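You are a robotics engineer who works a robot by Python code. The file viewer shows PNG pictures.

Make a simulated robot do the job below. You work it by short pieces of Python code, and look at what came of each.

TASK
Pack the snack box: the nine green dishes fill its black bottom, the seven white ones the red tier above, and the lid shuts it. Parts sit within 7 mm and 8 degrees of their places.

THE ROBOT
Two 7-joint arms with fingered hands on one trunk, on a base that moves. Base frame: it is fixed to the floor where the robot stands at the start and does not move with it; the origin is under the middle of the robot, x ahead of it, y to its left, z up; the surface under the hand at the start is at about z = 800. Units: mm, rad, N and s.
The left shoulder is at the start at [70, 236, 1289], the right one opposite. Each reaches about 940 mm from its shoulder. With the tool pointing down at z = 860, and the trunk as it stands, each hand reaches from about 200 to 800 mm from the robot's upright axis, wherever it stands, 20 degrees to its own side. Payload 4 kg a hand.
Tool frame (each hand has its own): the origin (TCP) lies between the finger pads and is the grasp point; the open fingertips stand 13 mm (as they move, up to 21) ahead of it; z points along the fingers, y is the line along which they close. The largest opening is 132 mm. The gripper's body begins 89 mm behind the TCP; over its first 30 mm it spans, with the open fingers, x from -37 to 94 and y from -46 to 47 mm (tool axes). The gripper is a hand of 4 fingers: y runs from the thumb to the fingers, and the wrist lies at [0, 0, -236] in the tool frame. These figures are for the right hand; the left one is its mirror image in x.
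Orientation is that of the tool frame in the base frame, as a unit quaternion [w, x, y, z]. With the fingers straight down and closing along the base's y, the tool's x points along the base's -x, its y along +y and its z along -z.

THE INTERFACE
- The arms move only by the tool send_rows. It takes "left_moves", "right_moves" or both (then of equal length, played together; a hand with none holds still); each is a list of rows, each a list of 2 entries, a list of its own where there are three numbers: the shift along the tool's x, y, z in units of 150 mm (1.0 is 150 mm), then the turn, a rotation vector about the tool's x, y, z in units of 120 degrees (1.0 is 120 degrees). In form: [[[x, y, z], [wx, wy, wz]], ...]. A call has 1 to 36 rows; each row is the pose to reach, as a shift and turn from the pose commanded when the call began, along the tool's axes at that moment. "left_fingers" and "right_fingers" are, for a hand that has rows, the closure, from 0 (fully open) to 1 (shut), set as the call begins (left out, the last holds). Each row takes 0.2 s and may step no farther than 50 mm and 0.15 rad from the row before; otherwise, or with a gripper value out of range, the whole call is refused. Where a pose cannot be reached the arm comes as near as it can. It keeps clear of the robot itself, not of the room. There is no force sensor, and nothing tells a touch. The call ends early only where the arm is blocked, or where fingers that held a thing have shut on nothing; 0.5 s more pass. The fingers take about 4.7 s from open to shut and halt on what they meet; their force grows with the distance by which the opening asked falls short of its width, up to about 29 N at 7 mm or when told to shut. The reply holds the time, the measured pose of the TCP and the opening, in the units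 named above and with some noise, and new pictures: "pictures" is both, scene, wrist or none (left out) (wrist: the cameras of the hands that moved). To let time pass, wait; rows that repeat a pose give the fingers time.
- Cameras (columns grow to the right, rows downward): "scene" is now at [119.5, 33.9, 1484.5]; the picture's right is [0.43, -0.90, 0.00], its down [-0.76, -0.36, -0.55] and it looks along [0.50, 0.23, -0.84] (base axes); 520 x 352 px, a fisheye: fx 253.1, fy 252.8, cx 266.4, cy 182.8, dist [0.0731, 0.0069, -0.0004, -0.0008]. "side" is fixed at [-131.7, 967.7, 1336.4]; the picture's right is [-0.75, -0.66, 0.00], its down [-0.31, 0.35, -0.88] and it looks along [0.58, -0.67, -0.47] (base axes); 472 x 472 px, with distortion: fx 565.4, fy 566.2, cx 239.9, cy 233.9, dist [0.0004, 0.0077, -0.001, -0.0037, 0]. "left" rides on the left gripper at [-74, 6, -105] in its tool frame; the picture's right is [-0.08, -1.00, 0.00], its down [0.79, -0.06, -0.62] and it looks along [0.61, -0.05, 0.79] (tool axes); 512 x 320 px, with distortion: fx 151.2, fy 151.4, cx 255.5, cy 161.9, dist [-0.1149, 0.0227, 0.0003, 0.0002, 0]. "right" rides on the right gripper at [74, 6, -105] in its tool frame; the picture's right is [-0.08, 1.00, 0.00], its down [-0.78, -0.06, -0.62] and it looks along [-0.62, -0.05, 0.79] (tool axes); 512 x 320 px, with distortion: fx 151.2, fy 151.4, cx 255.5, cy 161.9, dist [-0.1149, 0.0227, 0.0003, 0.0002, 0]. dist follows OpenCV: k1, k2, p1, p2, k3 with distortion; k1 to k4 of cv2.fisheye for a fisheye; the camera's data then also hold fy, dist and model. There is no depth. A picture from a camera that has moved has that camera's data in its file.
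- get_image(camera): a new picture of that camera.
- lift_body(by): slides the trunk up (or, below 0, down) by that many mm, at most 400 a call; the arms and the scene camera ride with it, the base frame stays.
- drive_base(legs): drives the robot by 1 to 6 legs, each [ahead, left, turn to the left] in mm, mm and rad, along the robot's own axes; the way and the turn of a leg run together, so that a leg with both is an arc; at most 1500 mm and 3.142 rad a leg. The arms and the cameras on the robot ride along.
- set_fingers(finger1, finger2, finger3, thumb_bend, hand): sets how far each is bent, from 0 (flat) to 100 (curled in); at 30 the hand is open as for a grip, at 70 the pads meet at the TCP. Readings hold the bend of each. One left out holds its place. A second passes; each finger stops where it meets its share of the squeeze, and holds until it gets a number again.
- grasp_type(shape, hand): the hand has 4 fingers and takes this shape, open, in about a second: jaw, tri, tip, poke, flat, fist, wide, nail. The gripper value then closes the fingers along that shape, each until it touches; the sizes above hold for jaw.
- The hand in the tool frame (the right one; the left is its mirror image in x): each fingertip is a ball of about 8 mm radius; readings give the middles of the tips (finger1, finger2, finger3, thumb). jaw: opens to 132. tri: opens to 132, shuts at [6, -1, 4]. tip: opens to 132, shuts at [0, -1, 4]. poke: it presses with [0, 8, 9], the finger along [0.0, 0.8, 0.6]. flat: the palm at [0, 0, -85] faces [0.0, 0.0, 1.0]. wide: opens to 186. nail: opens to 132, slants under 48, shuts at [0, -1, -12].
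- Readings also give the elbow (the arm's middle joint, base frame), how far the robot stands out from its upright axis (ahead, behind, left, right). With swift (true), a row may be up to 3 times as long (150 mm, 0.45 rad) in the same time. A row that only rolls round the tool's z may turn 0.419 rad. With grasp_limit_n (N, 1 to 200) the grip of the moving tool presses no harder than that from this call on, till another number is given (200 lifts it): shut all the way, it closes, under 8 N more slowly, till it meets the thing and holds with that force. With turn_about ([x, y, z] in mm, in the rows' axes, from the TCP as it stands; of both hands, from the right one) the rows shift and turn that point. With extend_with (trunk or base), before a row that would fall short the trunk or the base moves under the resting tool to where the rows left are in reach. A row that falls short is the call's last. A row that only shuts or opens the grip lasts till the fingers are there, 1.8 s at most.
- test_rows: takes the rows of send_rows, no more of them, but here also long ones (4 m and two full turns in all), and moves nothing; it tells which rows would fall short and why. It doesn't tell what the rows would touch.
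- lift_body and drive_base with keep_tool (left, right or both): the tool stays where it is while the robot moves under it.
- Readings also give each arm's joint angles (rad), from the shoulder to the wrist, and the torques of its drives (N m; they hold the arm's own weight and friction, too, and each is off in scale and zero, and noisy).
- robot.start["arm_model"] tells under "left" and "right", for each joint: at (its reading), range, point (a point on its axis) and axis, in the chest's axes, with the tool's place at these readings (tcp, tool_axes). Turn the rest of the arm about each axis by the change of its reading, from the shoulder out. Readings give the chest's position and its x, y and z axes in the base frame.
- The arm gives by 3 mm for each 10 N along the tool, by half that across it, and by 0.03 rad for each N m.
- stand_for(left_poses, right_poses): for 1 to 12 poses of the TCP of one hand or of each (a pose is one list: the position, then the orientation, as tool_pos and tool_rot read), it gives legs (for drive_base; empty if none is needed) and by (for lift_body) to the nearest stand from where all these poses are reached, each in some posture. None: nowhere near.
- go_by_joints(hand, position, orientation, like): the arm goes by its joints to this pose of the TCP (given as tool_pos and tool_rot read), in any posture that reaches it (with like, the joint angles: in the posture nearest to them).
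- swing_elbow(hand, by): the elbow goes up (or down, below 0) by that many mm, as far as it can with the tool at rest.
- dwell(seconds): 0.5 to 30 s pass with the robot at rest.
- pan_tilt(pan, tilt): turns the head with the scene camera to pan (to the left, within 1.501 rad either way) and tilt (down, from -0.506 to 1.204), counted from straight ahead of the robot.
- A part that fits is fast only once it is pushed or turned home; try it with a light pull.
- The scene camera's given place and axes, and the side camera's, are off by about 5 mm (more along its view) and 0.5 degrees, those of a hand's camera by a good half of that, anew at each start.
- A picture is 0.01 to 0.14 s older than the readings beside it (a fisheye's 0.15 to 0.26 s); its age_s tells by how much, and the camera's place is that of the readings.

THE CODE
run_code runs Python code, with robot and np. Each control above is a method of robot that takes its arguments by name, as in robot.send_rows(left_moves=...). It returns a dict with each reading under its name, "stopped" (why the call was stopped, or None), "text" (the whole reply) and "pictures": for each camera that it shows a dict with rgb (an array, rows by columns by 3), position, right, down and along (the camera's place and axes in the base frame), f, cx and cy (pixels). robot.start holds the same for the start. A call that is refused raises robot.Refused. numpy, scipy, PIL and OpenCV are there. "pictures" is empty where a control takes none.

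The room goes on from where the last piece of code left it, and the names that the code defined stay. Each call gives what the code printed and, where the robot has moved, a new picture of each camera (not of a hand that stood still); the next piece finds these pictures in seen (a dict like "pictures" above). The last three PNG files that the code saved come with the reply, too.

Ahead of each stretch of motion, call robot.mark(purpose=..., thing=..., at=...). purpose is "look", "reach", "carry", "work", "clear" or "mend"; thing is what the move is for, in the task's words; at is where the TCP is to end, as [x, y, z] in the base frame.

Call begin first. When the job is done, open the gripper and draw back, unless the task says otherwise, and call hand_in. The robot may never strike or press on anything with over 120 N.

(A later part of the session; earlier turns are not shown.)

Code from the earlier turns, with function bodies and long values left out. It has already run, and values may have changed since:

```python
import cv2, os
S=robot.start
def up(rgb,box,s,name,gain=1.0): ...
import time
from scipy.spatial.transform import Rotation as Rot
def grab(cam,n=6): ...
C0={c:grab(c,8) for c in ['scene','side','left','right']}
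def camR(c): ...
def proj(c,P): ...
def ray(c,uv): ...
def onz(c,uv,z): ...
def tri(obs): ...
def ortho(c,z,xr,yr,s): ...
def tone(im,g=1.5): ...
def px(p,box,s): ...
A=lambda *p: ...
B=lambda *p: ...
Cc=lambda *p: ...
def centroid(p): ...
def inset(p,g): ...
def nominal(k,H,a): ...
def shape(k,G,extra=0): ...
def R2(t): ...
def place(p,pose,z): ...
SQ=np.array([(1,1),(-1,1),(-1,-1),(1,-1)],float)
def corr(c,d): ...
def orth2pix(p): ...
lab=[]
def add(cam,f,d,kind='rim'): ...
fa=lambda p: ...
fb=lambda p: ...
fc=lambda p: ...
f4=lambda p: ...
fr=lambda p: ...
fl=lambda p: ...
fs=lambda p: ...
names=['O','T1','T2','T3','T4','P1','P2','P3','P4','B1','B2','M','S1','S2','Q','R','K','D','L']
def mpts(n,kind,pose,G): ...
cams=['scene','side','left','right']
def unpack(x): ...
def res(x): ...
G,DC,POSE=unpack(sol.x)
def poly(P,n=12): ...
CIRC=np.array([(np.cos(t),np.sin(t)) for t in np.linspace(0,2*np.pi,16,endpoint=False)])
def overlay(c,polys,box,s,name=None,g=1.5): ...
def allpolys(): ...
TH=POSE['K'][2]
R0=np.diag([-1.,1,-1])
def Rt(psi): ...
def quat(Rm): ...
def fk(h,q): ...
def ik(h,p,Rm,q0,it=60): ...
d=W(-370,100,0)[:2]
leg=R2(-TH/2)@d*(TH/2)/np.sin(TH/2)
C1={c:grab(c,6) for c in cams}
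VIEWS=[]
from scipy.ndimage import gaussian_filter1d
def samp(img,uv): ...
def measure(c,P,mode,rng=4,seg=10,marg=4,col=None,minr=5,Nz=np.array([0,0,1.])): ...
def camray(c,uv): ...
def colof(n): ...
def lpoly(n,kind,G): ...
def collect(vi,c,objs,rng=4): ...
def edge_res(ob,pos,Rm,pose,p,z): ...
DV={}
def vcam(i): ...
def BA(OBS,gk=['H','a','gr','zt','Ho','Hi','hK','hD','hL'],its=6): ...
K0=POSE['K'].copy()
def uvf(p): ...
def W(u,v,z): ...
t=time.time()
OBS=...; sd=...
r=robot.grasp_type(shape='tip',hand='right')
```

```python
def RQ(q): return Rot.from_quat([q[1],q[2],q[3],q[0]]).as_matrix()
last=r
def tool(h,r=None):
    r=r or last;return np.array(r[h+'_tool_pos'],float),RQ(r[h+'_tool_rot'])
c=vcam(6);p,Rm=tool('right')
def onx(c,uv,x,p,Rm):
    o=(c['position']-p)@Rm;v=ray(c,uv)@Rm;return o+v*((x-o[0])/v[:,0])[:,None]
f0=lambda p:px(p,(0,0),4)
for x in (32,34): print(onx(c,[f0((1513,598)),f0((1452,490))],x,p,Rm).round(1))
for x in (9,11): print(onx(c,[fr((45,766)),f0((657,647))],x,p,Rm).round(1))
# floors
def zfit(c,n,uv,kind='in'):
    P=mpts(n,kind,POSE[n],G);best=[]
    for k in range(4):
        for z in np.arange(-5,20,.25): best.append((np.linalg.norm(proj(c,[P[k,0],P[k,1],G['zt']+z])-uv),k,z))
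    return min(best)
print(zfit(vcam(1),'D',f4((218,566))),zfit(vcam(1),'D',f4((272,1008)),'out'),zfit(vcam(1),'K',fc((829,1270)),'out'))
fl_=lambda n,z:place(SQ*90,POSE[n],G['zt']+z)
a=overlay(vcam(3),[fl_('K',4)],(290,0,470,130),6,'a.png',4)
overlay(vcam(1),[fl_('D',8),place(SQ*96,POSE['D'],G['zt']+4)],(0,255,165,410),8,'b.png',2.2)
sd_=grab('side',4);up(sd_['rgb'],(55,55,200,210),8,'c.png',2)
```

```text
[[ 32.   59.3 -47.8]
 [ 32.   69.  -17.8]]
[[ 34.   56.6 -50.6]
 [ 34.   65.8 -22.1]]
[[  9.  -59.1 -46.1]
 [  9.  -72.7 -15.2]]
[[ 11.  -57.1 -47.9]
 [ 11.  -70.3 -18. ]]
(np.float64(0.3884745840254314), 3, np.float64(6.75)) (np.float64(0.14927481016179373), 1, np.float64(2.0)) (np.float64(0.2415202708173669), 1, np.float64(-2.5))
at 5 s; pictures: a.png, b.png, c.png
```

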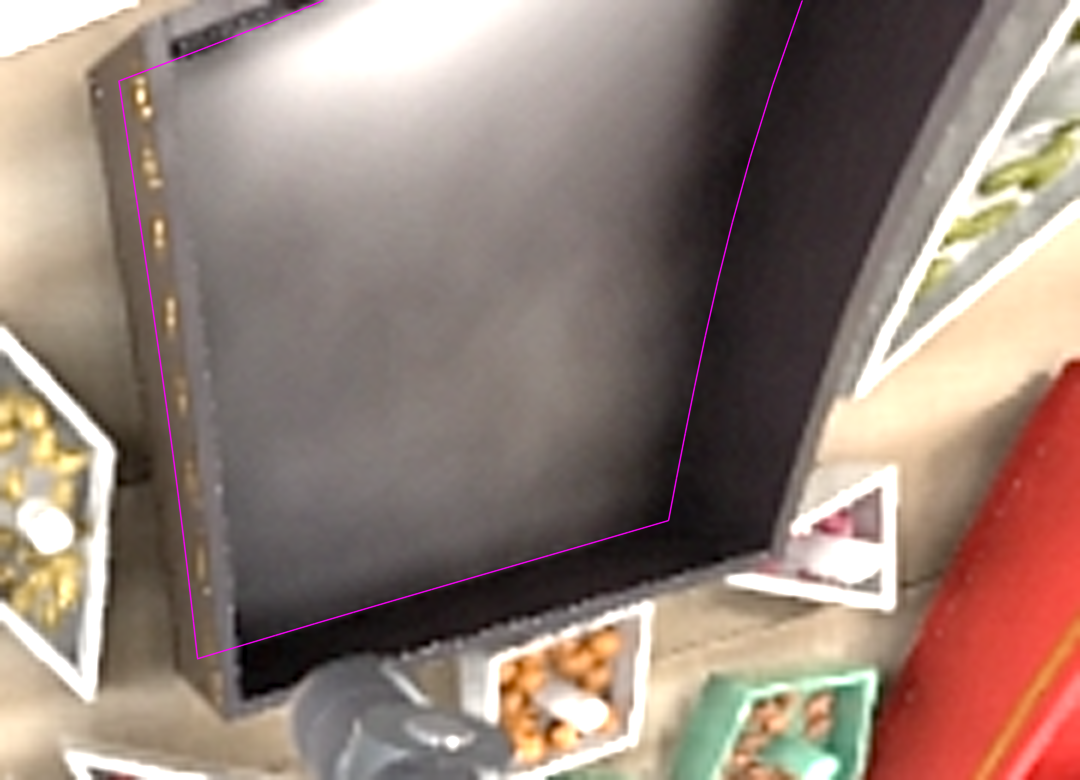

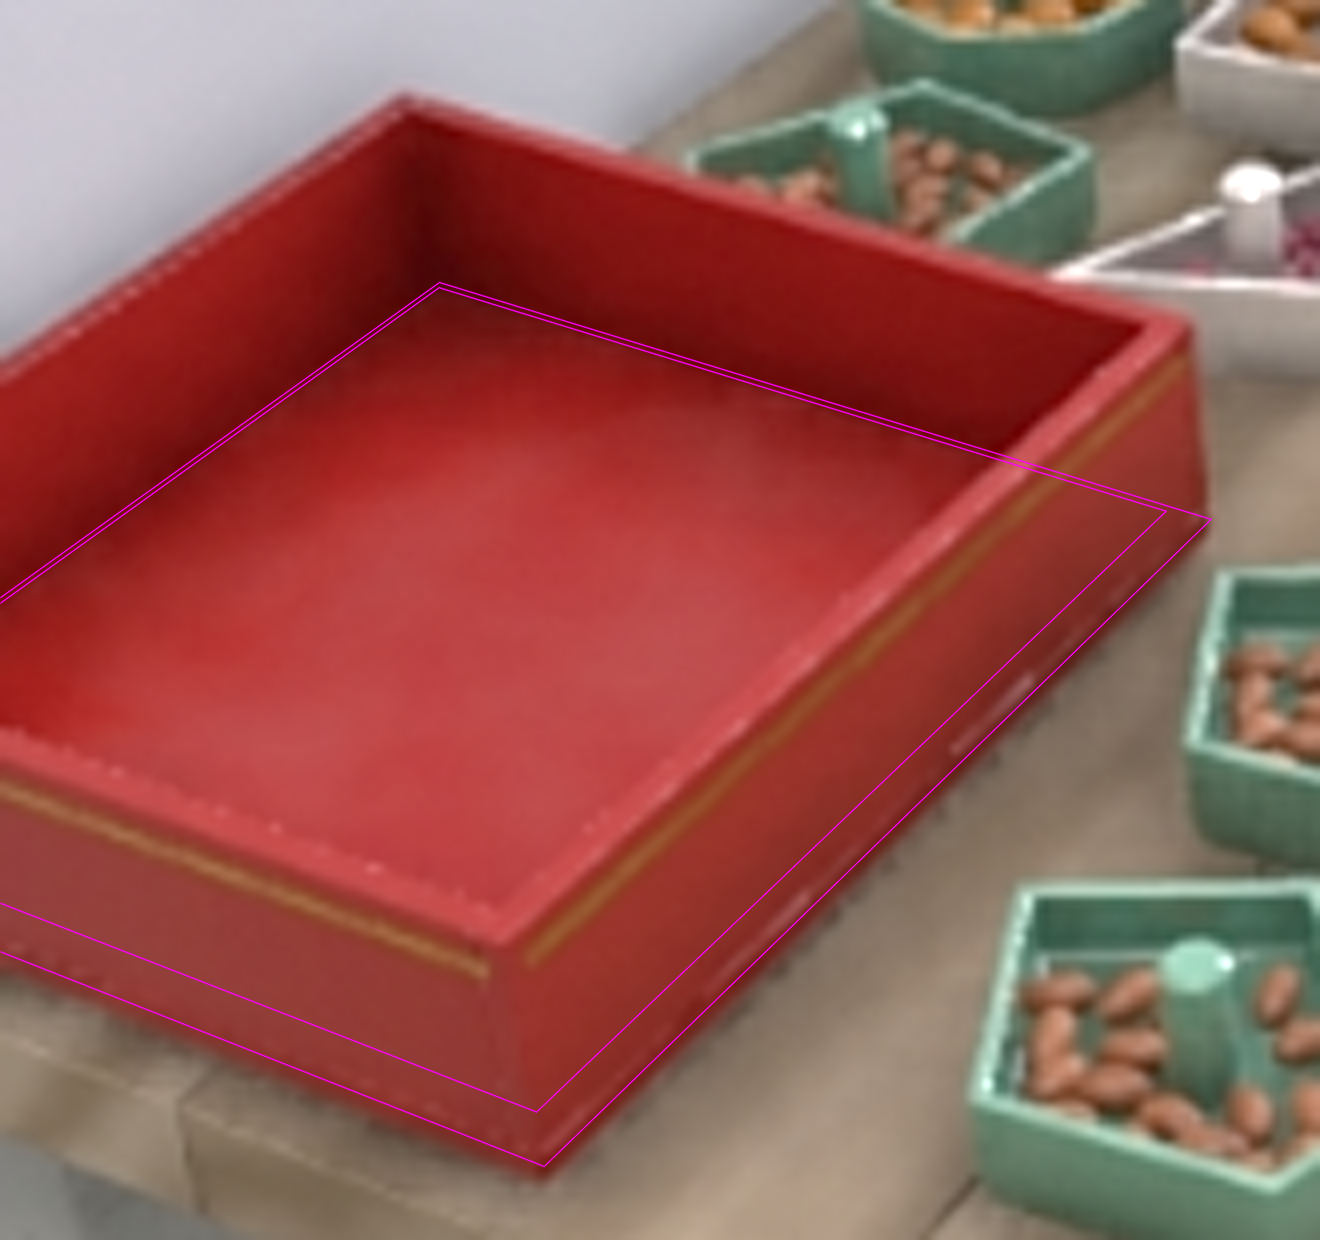

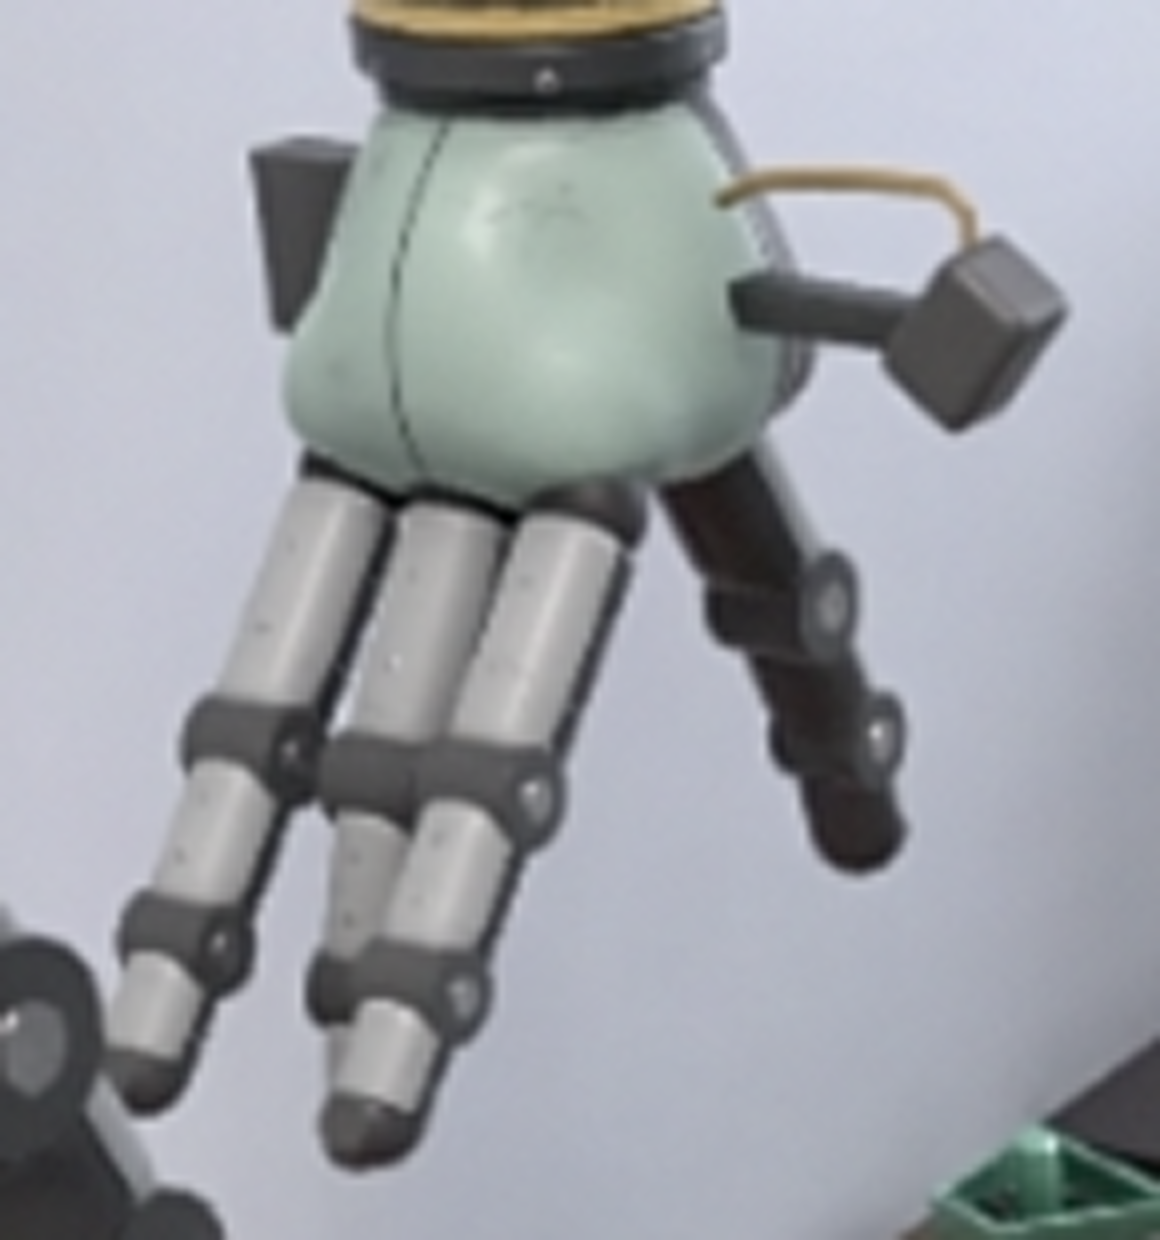

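```python
dz=22-G['h'];G['zt']-=dz
for k in ['h','hp','hK','hD','hL','hk']: G[k]+=dz
def chain(pts,rs,n=6):
    o=[]
    for (a,b,ra,rb) in zip(pts[:-1],pts[1:],rs[:-1],rs[1:]):
        for t in np.linspace(0,1,n): o.append(np.r_[np.array(a)*(1-t)+np.array(b)*t,ra*(1-t)+rb*t])
    return o
def handmodel(h,op=20):
    y=op/2+8;rs=[8,10,11,11]
    o=chain([(0,y-1,5.5),(0,y+11,-15.5),(0,38,-44),(0,38,-89)],rs)+chain([(0,-y-1,4.5),(0,-y-13,-16),(0,-38,-44),(0,-36,-89)],rs)
    for x in(23,-23): o+=chain([(x,101,-9.8),(x,86,-28.5),(x,67,-53),(x,38,-89)],rs)
    o+=[np.array(v,float) for v in [(0,0,-110,48),(0,0,-150,40),(0,0,-190,38),(0,0,-236,45),(0,0,-310,55),(78,6,-110,22),(-40,0,-125,20)]]
    o=np.array(o)
    if h=='left': o[:,0]*=-1
    return o
PIN=np.array([0,-1,5.])
def Rg(psi,ax,ay):
    # yaw psi (table frame, deg); ax>0 lifts the idle fingers; ay>0 leans the wrist to tool +x
    return Rt(TH+np.radians(psi))@Rot.from_euler('x',-ax,degrees=True).as_matrix()@Rot.from_euler('y',-ay,degrees=True).as_matrix()
def d_box(Pw,pose,top):
    l=np.abs((Pw[:,:2]-pose[:2])@R2(pose[2]));out=np.linalg.norm(np.maximum(l-96,0),axis=1);ins=np.maximum(90-l.max(1),0)
    return np.hypot(out+ins,np.maximum(Pw[:,2]-top,0))
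def clear(h,pin,Rm,boxes,posts,op=20):
    m=HM[h,op];Pw=pin+(m[:,:3]-PIN)@Rm.T;d=np.full(len(m),99.)
    for pose,top in boxes: d=np.minimum(d,d_box(Pw,pose,top))
    for q in posts: d=np.minimum(d,np.hypot(np.maximum(np.linalg.norm(Pw[:,:2]-q[:2],axis=1)-6,0),np.maximum(Pw[:,2]-q[2],0)))
    uv=(Pw[:,:2]-K0[:2])@R2(TH)
    wl=(276-uv[:,0]-m[:,3]).min()
    return min((d-m[:,3]).min(),wl-10)
HM={(h,op):handmodel(h,op) for h in('left','right') for op in(20,26)}
def slotpose(k,deg,B):
    c=centroid(nominal(k,90,38));return np.r_[B[:2]+R2(B[2]+np.radians(deg))@c,B[2]+np.radians(deg)]
wrap=lambda a:(a+180)%360-180
def search(n,h,tp,zf,top,posts_pl,boxes_pick,gone=()):
    zt=G['zt'];zp=zt+G['hp']-5.5;rot=wrap(np.degrees(tp[2]-POSE[n][2]));best=[]
    pp=[np.r_[POSE[m][:2],zt+36] for m in names[:16] if m!=n and m not in gone and np.linalg.norm(POSE[m][:2]-POSE[n][:2])<130]
    sgn=1 if h=='right' else -1;neu=0 if h=='right' else 180
    for a in range(-60,181,5):
        b=a+sgn*rot
        if b<-55: b+=360
        if b>200: b-=360
        if not -55<=b<=200: continue
        for ax in(0,4,7):
            for ay in(-15,-8,0,8,15):
                c1=clear(h,np.r_[POSE[n][:2],zp],Rg(neu+sgn*a,ax,ay),boxes_pick,pp,26)
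                if c1<0: continue
                c2=clear(h,np.r_[tp[:2],zp+zf],Rg(neu+sgn*b,ax,ay),[(POSE['K'],zt+top)],posts_pl,20)
                sc=min(c1-1,c2,6)-.15*ax-.05*abs(ay)-.004*(abs(a-30)+abs(b-30))-.003*abs(a-b)
                best.append((round(sc,1),a,round(b),ax,ay,round(c1,1),round(c2,1)))
    return [tuple(float(v) for v in b) for b in sorted(best,reverse=True)[:2]]
slots=[('P',d) for d in(0,90,180,270)]+[('T',d) for d in(0,90,180,270)]
bp=[(POSE['K'],G['zt']+49),(POSE['D'],G['zt']+53)]
t=time.time()
for n,h in [('P4','right'),('P1','left'),('P2','left'),('P3','left'),('T1','left'),('T2','right'),('T3','right'),('T4','right')]:
    for d in(0,90,180,270):
        pl=[np.r_[slotpose(k,e,POSE['K'])[:2],G['zt']+41] for k,e in slots if (k,e)!=(n[0],d) and (n[0]=='T' or k=='P')]
        print(n,h,d,search(n,h,slotpose(n[0],d,POSE['K']),5,49,pl,bp))
print(time.time()-t)
print(Rg(0,10,0)@[0,100,0],(Rg(0,0,10)@[0,0,-100])@Rg(0,0,0))
```

```text
P4 right 0 [(3.7, 20.0, 135.0, 0.0, 0.0, 20.8, 4.5), (3.0, 25.0, 140.0, 0.0, 8.0, 16.3, 4.2)]
P4 right 90 [(3.2, 120.0, -35.0, 7.0, -8.0, 14.5, 5.8), (3.2, 115.0, -40.0, 7.0, -8.0, 10.6, 5.7)]
P4 right 180 [(4.0, 20.0, -45.0, 0.0, 0.0, 20.8, 4.5), (3.7, 120.0, 55.0, 7.0, -8.0, 14.5, 5.8)]
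P4 right 270 [(4.3, 20.0, 45.0, 0.0, 0.0, 20.8, 4.5), (3.6, 25.0, 50.0, 0.0, 8.0, 16.3, 4.2)]
P1 left 0 [(4.4, 15.0, -48.0, 4.0, -8.0, 20.7, 6.1), (4.0, 10.0, -53.0, 4.0, -15.0, 18.5, 6.0)]
P1 left 90 [(3.0, 110.0, -43.0, 0.0, 0.0, 42.9, 4.1), (2.6, 115.0, -38.0, 0.0, -8.0, 42.1, 4.1)]
P1 left 180 [(4.2, 15.0, 132.0, 4.0, -8.0, 20.7, 6.1), (3.8, 10.0, 127.0, 4.0, -15.0, 18.5, 6.0)]
P1 left 270 [(4.8, 15.0, 42.0, 4.0, -8.0, 20.7, 6.1), (4.5, 10.0, 37.0, 4.0, -15.0, 18.5, 6.0)]
P2 left 0 [(4.4, 15.0, -48.0, 4.0, -8.0, 10.8, 6.1), (4.0, 10.0, -53.0, 4.0, -15.0, 14.4, 6.0)]
P2 left 90 [(3.0, 110.0, -43.0, 0.0, 0.0, 24.8, 4.1), (2.6, 115.0, -38.0, 0.0, -8.0, 24.1, 4.1)]
P2 left 180 [(4.2, 15.0, 132.0, 4.0, -8.0, 10.8, 6.1), (3.8, 10.0, 127.0, 4.0, -15.0, 14.4, 6.0)]
P2 left 270 [(4.8, 15.0, 42.0, 4.0, -8.0, 10.8, 6.1), (4.5, 10.0, 37.0, 4.0, -15.0, 14.4, 6.0)]
P3 left 0 [(0.3, -15.0, 156.0, 7.0, 0.0, 9.2, 2.6), (-0.3, -20.0, 151.0, 7.0, -8.0, 4.5, 2.4)]
P3 left 90 [(3.9, 50.0, 131.0, 4.0, -8.0, 7.3, 5.7), (3.8, 50.0, 131.0, 7.0, -8.0, 9.1, 7.0)]
P3 left 180 [(4.5, 50.0, 41.0, 4.0, -8.0, 7.3, 5.7), (4.4, 50.0, 41.0, 7.0, -8.0, 9.1, 7.0)]
P3 left 270 [(4.0, 50.0, -49.0, 4.0, -8.0, 7.3, 5.7), (3.9, 50.0, -49.0, 7.0, -8.0, 9.1, 7.0)]
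T1 left 0 [(4.5, 50.0, -8.0, 7.0, 0.0, 37.2, 6.2), (4.5, 45.0, -13.0, 7.0, 0.0, 33.7, 6.4)]
T1 left 90 [(-3.4, 95.0, -53.0, 4.0, -15.0, 39.0, -1.0), (-3.6, 95.0, -53.0, 0.0, -15.0, 40.9, -1.9)]
T1 left 180 [(4.0, 45.0, 167.0, 7.0, 0.0, 33.7, 6.4), (3.9, 50.0, 172.0, 7.0, 0.0, 37.2, 6.2)]
T1 left 270 [(4.6, 50.0, 82.0, 7.0, 0.0, 37.2, 6.2), (4.6, 45.0, 77.0, 7.0, 0.0, 33.7, 6.4)]
T2 right 0 [(-0.7, 10.0, 25.0, 4.0, 15.0, 1.8, 1.5), (-1.2, 15.0, 30.0, 4.0, 15.0, 1.2, 1.8)]
T2 right 90 [(-1.2, 10.0, 115.0, 4.0, 15.0, 1.8, 1.5), (-1.9, 15.0, 120.0, 4.0, 15.0, 1.2, 1.8)]
T2 right 180 [(-3.0, 5.0, 200.0, 7.0, 15.0, 1.9, 0.2), (-4.6, 0.0, 195.0, 7.0, 15.0, 1.8, -1.4)]
T2 right 270 [(-3.2, 25.0, -50.0, 0.0, 15.0, 4.1, -1.9), (-4.3, 25.0, -50.0, 4.0, 15.0, 0.1, -2.4)]
T3 right 0 [(-5.1, 45.0, 158.0, 4.0, 15.0, 2.1, -2.8), (-6.3, 50.0, 163.0, 0.0, 15.0, 2.1, -4.5)]
T3 right 90 []
T3 right 180 [(-4.6, 45.0, -22.0, 4.0, 15.0, 2.1, -2.8), (-5.8, 50.0, -17.0, 0.0, 15.0, 2.1, -4.5)]
T3 right 270 [(-4.5, 45.0, 68.0, 4.0, 15.0, 2.1, -2.8), (-5.6, 50.0, 73.0, 0.0, 15.0, 2.1, -4.5)]
T4 right 0 [(4.5, 50.0, -8.0, 7.0, 0.0, 44.0, 6.2), (4.5, 45.0, -13.0, 7.0, 0.0, 44.0, 6.4)]
T4 right 90 [(4.6, 50.0, 82.0, 7.0, 0.0, 44.0, 6.2), (4.6, 45.0, 77.0, 7.0, 0.0, 44.0, 6.4)]
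T4 right 180 [(4.0, 45.0, 167.0, 7.0, 0.0, 44.0, 6.4), (4.0, 40.0, 162.0, 7.0, 0.0, 44.0, 6.1)]
T4 right 270 [(-3.5, 95.0, -53.0, 4.0, 15.0, 44.0, -1.1), (-3.7, 95.0, -53.0, 0.0, 15.0, 44.0, -1.9)]
3.1894516944885254
[-26.70651217  94.79042838  17.36481777] [ 1.73648178e+01 -8.06565544e-16 -9.84807753e+01]
at 5 s; pictures: none, as the robot has not moved
```

```python
def angs(h,Rm):
    M=Rot.from_euler('z',-TH).as_matrix()@Rm@R0
    a,b,c=Rot.from_matrix(M).as_euler('ZXY',degrees=True)
    mid=70 if h=='right' else 110
    return np.array([wrap(a-mid)+mid,b,-c])
assert np.allclose(angs('right',Rg(40,5,9)),[40,5,9])
def state(h,r=None):
    p,Rm=tool(h,r);return np.r_[p+Rm@PIN,angs(h,Rm)]
def traj(s0,wps,w=2.5,T=None):
    ks=[s0];ts=[0]
    for i,(s,v) in enumerate(wps):
        s=np.array(s,float);d=s-ks[-1]
        ts.append(ts[-1]+(T[i] if T else max(np.linalg.norm(d[:3])/v,np.linalg.norm(d[3:])/7.0,.3)));ks.append(s)
    n=int(np.ceil(ts[-1]+w-1e-6));ts=np.array(ts)*(n-w)/ts[-1];ks=np.array(ks)
    return np.array([[np.interp(np.linspace(i-w,i,21),ts,ks[:,j]).mean() for j in range(6)] for i in range(1,n+1)])
def torows(h,tr):
    p0,R0_=tool(h);rows=[]
    for s in tr:
        Rm=Rg(*s[3:]);p=s[:3]-Rm@PIN
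        rows.append([[float(v) for v in (p-p0)@R0_/150],[float(v) for v in Rot.from_matrix(R0_.T@Rm).as_rotvec()/np.radians(120)]])
    return rows
def show(h,tgt=None):
    s=state(h);print(h,'uv',uvf(s).round(1),'z',s[2].round(1),'ang',s[3:].round(1),'err',None if tgt is None else (s-tgt).round(1),'w',last[h+'_grip_width'],'stop',last['stopped'])
    print('   tips',last[h+'_fingertips'],'q',last[h+'_joint angles'],'chest z',last['chest position'][2])
def move(h,wps,grip=None,w=2.5,test=False,**kw):
    global last
    rows=torows(h,traj(state(h),wps,w));a={h+'_moves':rows}
    if test: print(len(rows),robot.test_rows(**a)['text']);return
    if grip is not None: a[h+'_fingers']=float(grip)
    last=robot.send_rows(**a,**kw);show(h,np.array(wps[-1][0],float))
    extra=[l for l in last['text'].split('\n') if l.split(':')[0] not in S]
    if extra: print(extra)
def mark(p,t,s): robot.mark(purpose=p,thing=t,at=[float(v) for v in (np.array(s[:3])-Rg(*s[3:])@PIN)])
def cl(op): return 1-op/132
UP=np.array([0,0,1,0,0,0.])
gs=np.r_[POSE['P4'][:2],G['zt']+30,20,4,8]
wp=[(gs+UP*90+np.r_[R2(TH)@[0,60],0,0,0,0],36),(gs+UP*32,25)]
move('right',wp,test=True)
mark('reach','green dish',gs);move('right',wp,grip=cl(28))
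```

```text
20 every row is in reach
right fingertips at the last pose, as now bent (base frame): [[465.0, 21.0, 884.0], [500.0, 14.0, 870.0], [502.0, 47.0, 890.0], [588.0, -107.0, 861.0]]
right uv [  28.8 -361. ] z 865.4 ang [19.9  3.8  8. ] err [-0.4 -1.8  2.1 -0.1 -0.2 -0. ] w 27.7 stop None
   tips [[23.0, 99.4, -9.0], [0.8, 20.9, 5.8], [-22.6, 99.5, -9.1], [-0.4, -23.5, 4.9]] q [1.866, 1.532, -2.238, 1.948, -1.075, -0.059, 0.035] chest z 1288.2
["right joints allow a turn about the tool's z of: [2.967, -2.967]"]
at 10 s; pictures: scene, right, side
```

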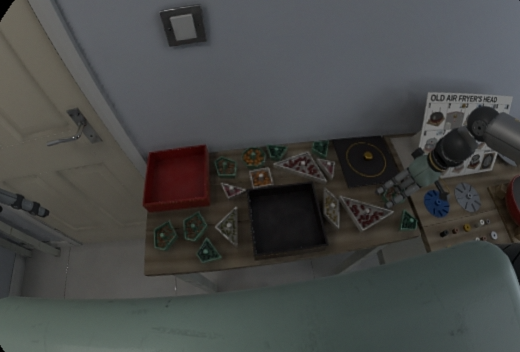

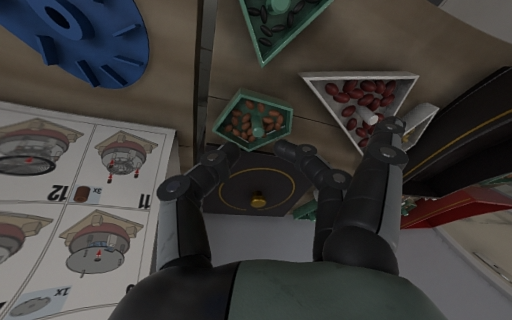

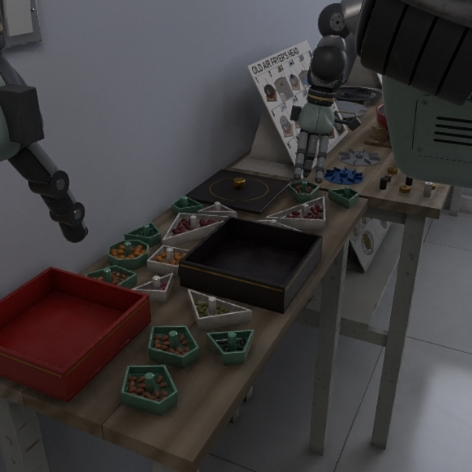

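```python
def addview(cam,n=4):
    v=grab(cam,n);v['cam']=cam
    VIEWS.append(v);return len(VIEWS)-1
CAMP={'right':np.array([74,6,-105.]),'left':np.array([-74,6,-105.])}
i=addview('right');v=VIEWS[i];p,Rm=tool('right')
print('cam in tool',((v['position']-p)@Rm).round(2),(camR(v)@Rm).round(4),v['spread'])
for h in('right','left'):
    p_,R_=tool(h,S);v_=S['pictures'][h];print(((v_['position']-p_)@R_).round(2),(camR(v_)@R_).round(4))
j=addview('scene')
for rep in range(2):
    OBS=[o for o in OBS if o['v'] not in(i,j)]+collect(i,vcam(i),['P4','T4','B2','L'],5-2*rep)+collect(j,vcam(j),names,3)
    sd=BA(OBS,gk=['H','a','gr','zt','Ho','Hi','hK','hD','hL'],its=5)
print(POSE['P4'],sd['P4'])
c=vcam(i)
def ball(c,P,r):
    d=P-c['position'];d/=np.linalg.norm(d);a=np.cross(d,[0.1,0.2,1]);a/=np.linalg.norm(a);b=np.cross(d,a);return P+r*(CIRC[:,:1]*a+CIRC[:,1:]*b)
def tipballs(h,c): 
    p,Rm=tool(h);return [ball(c,p+Rm@np.array(t),8) for t in last[h+'_fingertips']]
def dpolys(n,z=0,pose=None):
    pose=POSE[n] if pose is None else pose
    return [place(lpoly(n,'ridge',G)[0],pose,G['zt']+z+22),place(CIRC*6+PO.get(n[0],0),pose,G['zt']+z+G['hp'])]
PO={}
overlay(c,dpolys('P4')+dpolys('T4')+dpolys('B2')+tipballs('right',c),(150,0,430,215),5,'a.png',2.2)
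overlay(c,dpolys('P4')+tipballs('right',c),(195,80,325,175),11,'b.png',2.2)
```

```text
cam in tool [  75.02    4.61 -105.54] [[-0.0793  0.9968 -0.002 ]
 [-0.7833 -0.0636 -0.6184]
 [-0.6166 -0.0475  0.7858]] [0. 0. 0.]
[  74.33    4.29 -106.11] [[-0.078   0.997  -0.0024]
 [-0.7822 -0.0627 -0.6198]
 [-0.6181 -0.0464  0.7847]]
[ -74.39    4.5  -105.75] [[-0.0781 -0.9969 -0.0014]
 [ 0.7856 -0.0607 -0.6157]
 [ 0.6137 -0.0492  0.788 ]]
n 2152 mad 0.33 H=90.31(0.42) a=38.04(0.23) gr=2.59(0.14) zt=801.62(1.27) Ho=96.31(0.16) Hi=90.07(0.13) hK=48.78(0.23) hD=52.85(0.20) hL=9.16(0.40)
scene [ 3.7 -0.6  4.3 -0.1 -2.2 -6.1] [1.2 1.3 1.3 1.6 1.4 1.2]
side [ 0.9 -0.5 -0.6 -0.3  5.3 -0.3] [1.3 1.4 1.4 1.6 1.7 1.6]
left [-2.9  2.6  2.1 -3.5 -1.   2.4] [0.9 1.1 1.4 2.2 1.4 1.4]
right [ 0.2  0.6  2.9 -2.1  0.3 -1.1] [0.7 1.  1.1 1.4 1.1 1.1]
n 2159 mad 0.34 H=90.31(0.42) a=38.05(0.23) gr=2.59(0.14) zt=801.66(1.27) Ho=96.33(0.16) Hi=90.06(0.13) hK=48.77(0.23) hD=52.86(0.20) hL=9.10(0.40)
scene [ 3.6 -0.4  4.3  0.1 -2.1 -6.1] [1.2 1.3 1.3 1.6 1.4 1.2]
side [ 0.9 -0.5 -0.6 -0.3  5.3 -0.3] [1.3 1.4 1.4 1.6 1.7 1.6]
left [-2.9  2.7  2.  -3.5 -1.   2.4] [0.9 1.1 1.4 2.2 1.4 1.4]
right [ 0.2  0.6  2.8 -2.1  0.4 -1. ] [0.7 1.  1.1 1.4 1.1 1.1]
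[545.07155946 -43.60901883  -1.72904064] [0.81247922 0.8059492  0.00819032]
at 10 s; pictures: a.png, b.png
```

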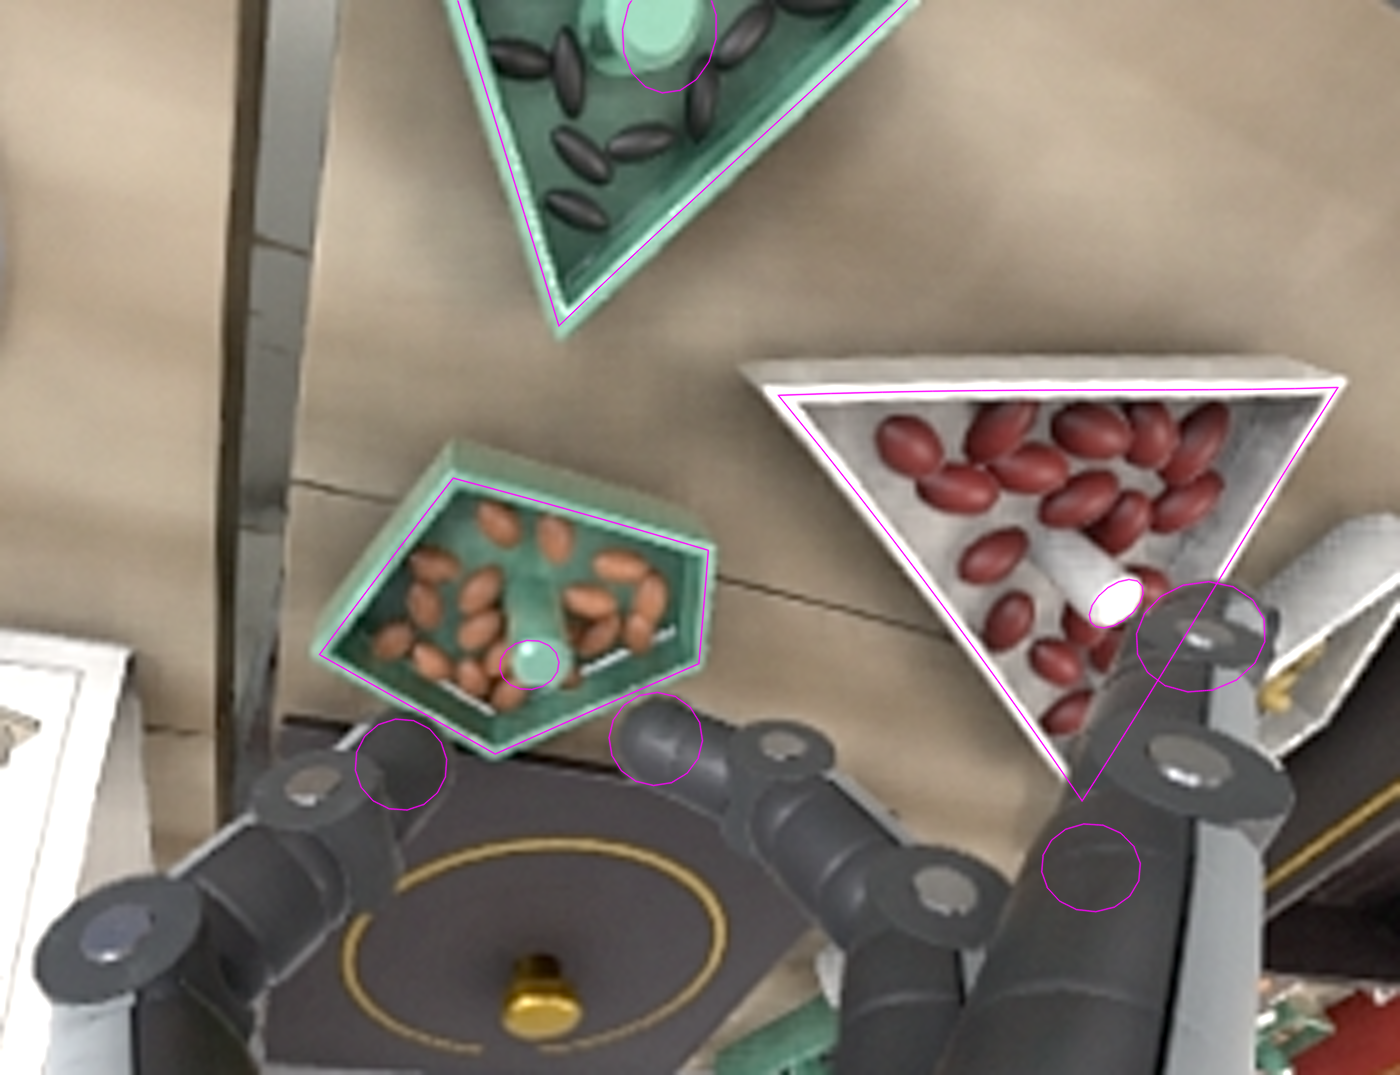

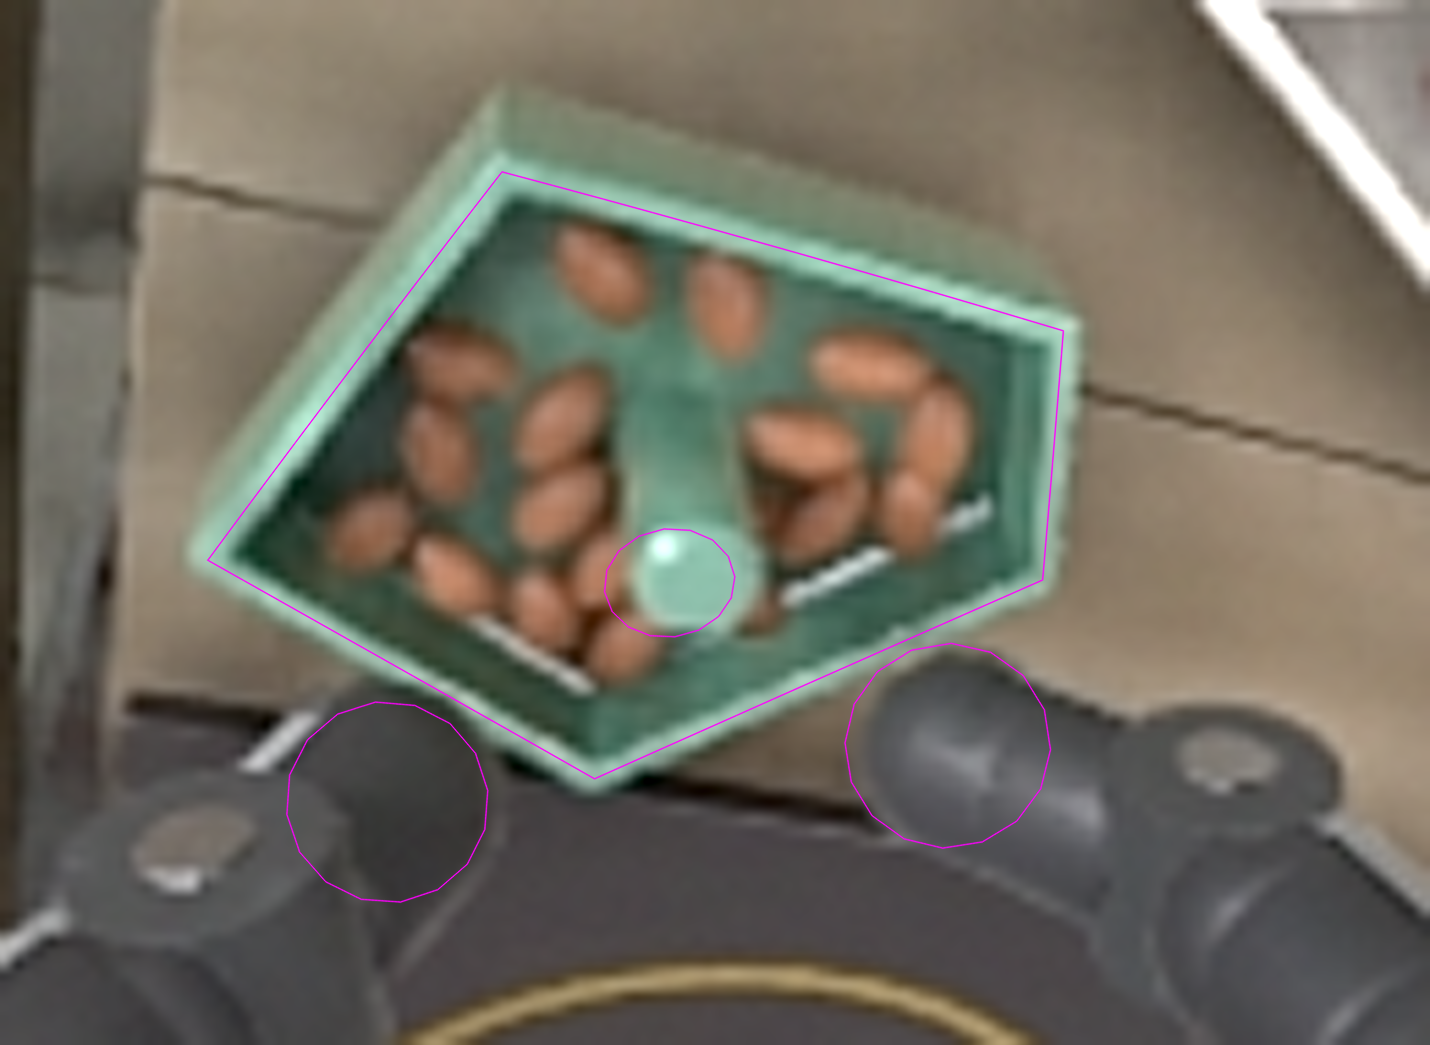

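```python
f5=lambda p:px(p,(150,0),5)
print('f2',onx(c,[f5((781,744)),f5((945,886))],9.5,p,Rm).round(1),'th',onx(c,[f5((314,785)),f5((116,932))],11,p,Rm).round(1),'f1',onx(c,[f5((1198,632)),f5((1190,762))],32.5,p,Rm).round(1))
def loc(n,P): return (P[:2]-POSE[n][:2])@R2(POSE[n][2])
for k in 'PT': print(k,centroid(nominal(k,90,38)),nominal(k,90,38).mean(0)-centroid(nominal(k,90,38)))
vi={'scene':0,'side':1,'left':2,'right':3}
ex={'P4':[(c,px((695,578),(195,80),11))],'T4':[(c,f5((655,15)))],'B2':[(c,f5((1116,602)))],'P2':[(vcam(6),f0((1187,126)))],'P1':[(vcam(6),f0((1412,62)))],'M':[(vcam(6),f0((940,114)))]}
for n in names[:16]+['L']:
    o=[(vcam(vi[l[0]]),l[3]) for l in lab if l[1]==n and l[2]=='post']+ex.get(n,[])
    if len(o)>1:
        P,e=tri(o);print(n,len(o),loc(n,P).round(1),round(P[2]-G['zt'],1),np.abs(e).max())
for z in (35,36,37): print(z,loc('P4',onz(c,ex['P4'][0][1],G['zt']+z)[0]).round(1),loc('T4',onz(c,ex['T4'][0][1],G['zt']+z)[0]).round(1),loc('B2',onz(c,ex['B2'][0][1],G['zt']+z)[0]).round(1))
print({k:v.round(1) for k,v in DV.items()})
print(seen['right']['position'],VIEWS[i]['position'],seen['right']['along'],VIEWS[i]['along'])
```

```text
f2 [[  9.5  37.2 -10.9]
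 [  9.5  48.6 -42.2]] th [[ 11.  -31.5 -15.8]
 [ 11.  -50.3 -43.6]] f1 [[ 32.5  82.3 -25.8]
 [ 32.5  62.4 -51.3]]
P [56.01635329 56.01635329] [-1.81248609 -1.81248609]
T [67.52083333  0.        ] [-3.52083333e+00 -4.44089210e-16]
O 2 [-0.2 -0.5] 35.5 0.1
T1 3 [-2.9 -0.3] 34.8 0.3
T3 2 [-4.2 -1.1] 35.8 0.1
T4 4 [-3.  0.] 34.4 1.1
P1 4 [-1.4 -2.1] 33.8 1.0
P2 4 [-1.3 -1.6] 34.7 0.5
P3 3 [-1.4 -2.1] 34.6 0.3
P4 4 [-2.  -1.9] 35.3 0.4
B1 2 [ 1.1 -0.7] 35.7 0.0
B2 5 [0.2 0. ] 34.9 0.6
M 4 [0.4 0.4] 34.9 0.7
S1 2 [-0.8  0.3] 35.4 0.0
S2 2 [0.4 0.7] 35.1 0.2
Q 3 [ 0.1 -0.4] 35.2 0.1
R 4 [0.2 0.1] 35.5 0.4
L 3 [-0.7  0.3] 32.1 0.3
35 [-1.7 -1.7] [-2.6 -0.2] [-0.3  0. ]
36 [-1.2 -2.2] [-2.6 -0.4] [-0.  -1.2]
37 [-0.6 -2.7] [-2.7 -0.6] [ 0.2 -2.4]
{0: array([ 0. ,  0. , -0.1,  0.1, -0.2,  0.2]), 1: array([ 0. , -0. , -0. , -0. ,  0.5, -0. ]), 2: array([-0.2, -0.1, -0. ,  0.6, -0.9, -0.7]), 3: array([ 0. , -0.1,  0.1,  0.2, -0.4, -1.2]), 4: array([ 0. , -0. ,  0.1,  0.1, -0.6, -1. ]), 5: array([ 0.1,  0.1,  0. , -1.6,  0.6,  1.4]), 6: array([ 0. ,  0.2,  0. , -1.1,  0.1,  0.8]), 7: array([-0. , -0. , -0.1,  0.3,  0.4,  0.1]), 8: array([ 0. ,  0. ,  0.1, -0.2,  0.6,  0.3])}
[472.7 -99.4 964.6] [472.7 -99.4 964.6] [ 0.5855  0.4185 -0.6943] [ 0.5855  0.4185 -0.6943]
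at 10 s; pictures: none, as the robot has not moved
```

```python
G['hp']=35;PIN=np.array([0,-.3,5.])
PO={k:nominal(k,90,38).mean(0)-centroid(nominal(k,90,38)) for k in 'OTPBMSQR'}
def postxy(k,pose): return pose[:2]+R2(pose[2])@PO[k]
def handmodel(h,op=20):
    y=op/2;rs=[8,9.5,10.5,11]
    o=chain([(0,y+7.7,5.3),(0,y+25,-10),(0,42+y*.45,-42),(0,34,-89)],rs)+chain([(0,-y-9.7,4.6),(0,-y-19,-15.5),(0,-43-y*.5,-43),(0,-34,-89)],[9.3,11,12,12])
    for x in(23,-23): o+=chain([(x,100,-9.2),(x,83,-26),(x,63,-51),(x,34,-89)],rs)
    o+=[np.array(v,float) for v in [(0,0,-110,47),(0,0,-150,38),(0,0,-190,38),(0,0,-236,45),(0,0,-310,52),(78,6,-110,22),(-36,0,-125,18)]]
    o=np.array(o)
    if h=='left': o[:,0]*=-1
    return o
HM={(h,op):handmodel(h,op) for h in('left','right') for op in(18,24)}
WALL=278
def clear(h,pin,Rm,boxes,posts,op=18):
    m=HM[h,op];Pw=pin+(m[:,:3]-PIN)@Rm.T;d=np.full(len(m),99.)
    for pose,top in boxes: d=np.minimum(d,d_box(Pw,pose,top))
    for q in posts: d=np.minimum(d,np.hypot(np.maximum(np.linalg.norm(Pw[:,:2]-q[:2],axis=1)-(q[3] if len(q)>3 else 6),0),np.maximum(Pw[:,2]-q[2],0)))
    uv=(Pw[:,:2]-K0[:2])@R2(TH)
    wl=(WALL-uv[:,0]-m[:,3]).min()
    return min((d-m[:,3]).min(),wl-6,(Pw[36:,2]-m[36:,3]).min()-(pin[2]-7.5))
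def search(n,h,tp,zf,top,posts_pl,boxes_pick,gone=(),A=range(-60,181,4),AX=(0,3,6),AY=(-24,-16,-8,0,8,16,24),nb=2):
    zt=G['zt'];zp=zt+G['hp']-5.5;rot=wrap(np.degrees(tp[2]-POSE[n][2]));best=[]
    pp=[np.r_[postxy(m[0],POSE[m]),zt+35] for m in names[:16] if m!=n and m not in gone and np.linalg.norm(POSE[m][:2]-POSE[n][:2])<130]+[np.r_[POSE['L'][:2],zt+33,16]]
    sgn=1 if h=='right' else -1;neu=0 if h=='right' else 180
    for a in A:
        b=a+sgn*rot
        if b<-58: b+=360
        if b>210: b-=360
        if not -58<=b<=210: continue
        for ax in AX:
            for ay in AY:
                c1=clear(h,np.r_[postxy(n[0],POSE[n]),zp],Rg(neu+sgn*a,ax,ay),boxes_pick,pp,24)
                if c1<0: continue
                c2=clear(h,np.r_[postxy(n[0],tp),zp+zf],Rg(neu+sgn*b,ax,ay),[(POSE['K'],zt+top)],posts_pl,18)
                sc=min(c1-1,c2,6)-.15*abs(ax)-.06*abs(ay)-.004*(abs(a-30)+abs(b-30))-.003*abs(a-b)
                best.append((round(sc,1),a,round(b),ax,ay,round(c1,1),round(c2,1)))
    return [tuple(float(v) for v in b) for b in sorted(best,reverse=True)[:nb]]
for n,h in [('P4','right'),('P1','left'),('P3','left'),('T1','left'),('T2','right'),('T3','right'),('T4','right')]:
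    for d in(0,90,180,270):
        pl=[np.r_[postxy(k,slotpose(k,e,POSE['K'])),G['zt']+40] for k,e in slots if (k,e)!=(n[0],d) and (n[0]=='T' or k=='P')]
        kw=dict(AX=(-3,0,3,6,9),AY=(8,16,24,32,40),A=range(-20,90,3)) if n in('T2','T3') else {}
        print(n,h,d,search(n,h,slotpose(n[0],d,POSE['K']),5,49,pl,bp,**kw))
```

```text
P4 right 0 [(5.2, 20.0, 135.0, 0.0, 0.0, 13.7, 6.2), (4.3, 24.0, 139.0, 0.0, 0.0, 13.7, 5.1)]
P4 right 90 [(2.1, 112.0, -43.0, 6.0, -8.0, 7.8, 4.5), (1.8, 4.0, 209.0, 0.0, -16.0, 6.8, 4.2)]
P4 right 180 [(5.5, 20.0, -45.0, 0.0, 0.0, 13.7, 6.2), (4.6, 28.0, -37.0, 0.0, 8.0, 10.4, 5.5)]
P4 right 270 [(5.8, 20.0, 45.0, 0.0, 0.0, 13.7, 6.2), (4.9, 28.0, 53.0, 0.0, 8.0, 10.4, 5.5)]
P1 left 0 [(5.4, 108.0, 45.0, 0.0, 0.0, 13.7, 6.1), (4.6, 112.0, 49.0, 0.0, 0.0, 13.7, 5.2)]
P1 left 90 [(4.9, 108.0, -45.0, 0.0, 0.0, 13.7, 6.1), (4.2, 112.0, -41.0, 0.0, 0.0, 13.7, 5.2)]
P1 left 180 [(2.0, 36.0, 153.0, 0.0, -16.0, 6.8, 3.8), (2.0, 16.0, 133.0, 6.0, -8.0, 20.8, 4.2)]
P1 left 270 [(5.2, 108.0, 135.0, 0.0, 0.0, 13.7, 6.1), (4.4, 112.0, 139.0, 0.0, 0.0, 13.7, 5.2)]
P3 left 0 [(-2.1, -24.0, 147.0, 6.0, 0.0, 1.0, 0.1), (-2.9, -24.0, 147.0, 3.0, 0.0, 0.5, -1.3)]
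P3 left 90 [(1.3, 52.0, 133.0, 6.0, -8.0, 11.4, 3.4), (1.1, 56.0, 137.0, 3.0, 0.0, 4.6, 2.3)]
P3 left 180 [(1.8, 52.0, 43.0, 6.0, -8.0, 11.4, 3.4), (1.6, 56.0, 47.0, 3.0, 0.0, 4.6, 2.3)]
P3 left 270 [(1.3, 52.0, -47.0, 6.0, -8.0, 11.4, 3.4), (1.1, 56.0, -43.0, 3.0, 0.0, 4.6, 2.3)]
T1 left 0 [(4.0, 44.0, -14.0, 6.0, 8.0, 20.8, 5.8), (3.1, 88.0, 30.0, 6.0, -16.0, 17.3, 5.4)]
T1 left 90 [(1.4, 96.0, -52.0, 3.0, -24.0, 8.4, 4.3), (0.5, 92.0, -56.0, 6.0, -16.0, 17.3, 3.4)]
T1 left 180 [(3.4, 44.0, 166.0, 6.0, 8.0, 20.8, 5.8), (2.5, 40.0, 162.0, 6.0, 8.0, 20.8, 4.8)]
T1 left 270 [(4.0, 44.0, 76.0, 6.0, 8.0, 20.8, 5.8), (3.2, 40.0, 72.0, 6.0, 8.0, 20.8, 4.8)]
T2 right 0 [(3.9, 13.0, 28.0, 6.0, 16.0, 17.3, 5.9), (3.5, 10.0, 25.0, 9.0, 16.0, 17.6, 6.8)]
T2 right 90 [(3.3, 13.0, 118.0, 6.0, 16.0, 17.3, 5.9), (3.0, 10.0, 115.0, 9.0, 16.0, 17.6, 6.8)]
T2 right 180 [(2.6, 13.0, 208.0, 6.0, 16.0, 17.3, 5.9), (2.3, 10.0, 205.0, 9.0, 16.0, 17.6, 6.8)]
T2 right 270 [(1.5, 22.0, -53.0, 3.0, 24.0, 8.4, 4.0), (1.3, 22.0, -53.0, 9.0, 32.0, 15.0, 5.1)]
T3 right 0 [(-4.8, 43.0, 156.0, 6.0, 16.0, 0.1, -2.1), (-5.8, 40.0, 153.0, 6.0, 16.0, 2.6, -3.0)]
T3 right 90 [(-8.8, 4.0, 207.0, -3.0, 8.0, 3.7, -6.5), (-9.1, 1.0, 204.0, -3.0, 8.0, 3.3, -6.7)]
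T3 right 180 [(-4.4, 43.0, -24.0, 6.0, 16.0, 0.1, -2.1), (-5.4, 40.0, -27.0, 6.0, 16.0, 2.6, -3.0)]
T3 right 270 [(-4.2, 43.0, 66.0, 6.0, 16.0, 0.1, -2.1), (-5.1, 40.0, 63.0, 6.0, 16.0, 2.6, -3.0)]
T4 right 0 [(4.0, 44.0, -14.0, 6.0, -8.0, 20.8, 5.8), (3.5, 40.0, -18.0, 6.0, -8.0, 20.8, 5.3)]
T4 right 90 [(4.1, 44.0, 76.0, 6.0, -8.0, 20.8, 5.8), (3.6, 40.0, 72.0, 6.0, -8.0, 20.8, 5.3)]
T4 right 180 [(3.4, 44.0, 166.0, 6.0, -8.0, 20.8, 5.8), (3.0, 40.0, 162.0, 6.0, -8.0, 20.8, 5.3)]
T4 right 270 [(0.9, 96.0, -52.0, 3.0, 24.0, 8.4, 3.9), (0.9, 92.0, -56.0, 6.0, 24.0, 13.6, 4.3)]
at 10 s; pictures: none, as the robot has not moved
```

```python
def gpose(n,psi,ax=0,ay=0,dep=5.5): return np.r_[postxy(n[0],POSE[n]),G['zt']+35-dep,psi,ax,ay]
gs=gpose('P4',20.5)
move('right',[(gs,10)],grip=cl(24),w=2)
def handmask(h,c,op):
    p,Rm=tool(h);m=handmodel(h,op)[:72];mk=np.zeros(c['rgb'].shape[:2],np.uint8)
    for s in m:
        P=p+Rm@s[:3]
        if np.linalg.norm(P-c['position'])<s[3]*3: continue
        B_=ball(c,P,s[3]+1.2);X=(B_-c['position'])@camR(c).T
        if (X[:,2]<.4*np.linalg.norm(X,axis=1)).any(): continue
        cv2.fillPoly(mk,[proj(c,B_).round().astype(np.int32)],1)
    mk[255:,100:440]=1
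    return mk>0
def handview(h,n=3):
    i=addview(h,n);VIEWS[i]['mask']=handmask(h,vcam(i),last[h+'_grip_width']);VIEWS[i]['tool']=tool(h);return i
i=handview('right');v=VIEWS[i];p,Rm=tool('right')
print('cam in tool',((v['position']-p)@Rm).round(2),(camR(v)@Rm).round(4))
for rep in range(2):
    OBS=[o for o in OBS if o['v']!=i]+collect(i,vcam(i),['P4','T4','B2','L'],4-rep)
    sd=BA(OBS,its=3)
c=vcam(i)
print('post top in tool',((np.r_[postxy('P',POSE['P4']),G['zt']+35]-p)@Rm).round(1))
overlay(c,dpolys('P4')+tipballs('right',c),(195,80,325,185),10,'a.png',2.2)
```

```text
right uv [  29.  -355.9] z 831.3 ang [20.4  0.3  0.3] err [ 0.1  0.1  0.1 -0.1  0.3  0.3] w 22.8 stop None
   tips [[23.5, 101.8, -11.9], [-0.3, 18.8, 4.8], [-23.6, 102.0, -12.1], [0.8, -21.1, 3.9]] q [1.669, 1.354, -2.15, 1.883, -1.093, -0.122, 0.136] chest z 1287.9
["right joints allow a turn about the tool's z of: [2.793, -3.142]"]
cam in tool [  73.47    7.2  -103.99] [[-7.730e-02  9.970e-01  7.000e-04]
 [-7.845e-01 -6.040e-02 -6.172e-01]
 [-6.154e-01 -4.830e-02  7.868e-01]]
n 2203 mad 0.34 H=90.20(0.42) a=38.00(0.23) gr=2.57(0.14) zt=801.43(1.24) Ho=96.32(0.15) Hi=90.05(0.12) hK=48.77(0.23) hD=52.87(0.20) hL=9.05(0.39)
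scene [ 3.5 -0.1  4.4  0.  -2.2 -6.1] [1.2 1.3 1.3 1.6 1.4 1.2]
side [ 1.1 -0.2 -0.7 -0.3  5.3 -0.3] [1.3 1.4 1.4 1.6 1.7 1.6]
left [-3.   2.7  2.4 -3.6 -1.   2.3] [0.9 1.1 1.3 2.2 1.4 1.4]
right [ 0.3  0.2  2.7 -2.1  0.7 -0.9] [0.7 1.  1.1 1.4 1.  1.1]
n 2203 mad 0.34 H=90.17(0.42) a=38.00(0.23) gr=2.56(0.14) zt=801.34(1.24) Ho=96.33(0.15) Hi=90.05(0.12) hK=48.76(0.23) hD=52.88(0.20) hL=9.02(0.39)
scene [ 3.4  0.   4.5  0.  -2.2 -6.1] [1.2 1.3 1.3 1.6 1.4 1.2]
side [ 1.2 -0.1 -0.7 -0.4  5.3 -0.3] [1.3 1.4 1.4 1.6 1.7 1.6]
left [-3.   2.7  2.6 -3.7 -1.1  2.3] [0.9 1.1 1.3 2.2 1.4 1.4]
right [ 0.3  0.   2.7 -2.2  0.8 -0.9] [0.7 1.  1.1 1.4 1.  1.1]
post top in tool [ 0.4  0.2 -0. ]
at 12 s; pictures: scene, right, side, a.png
```

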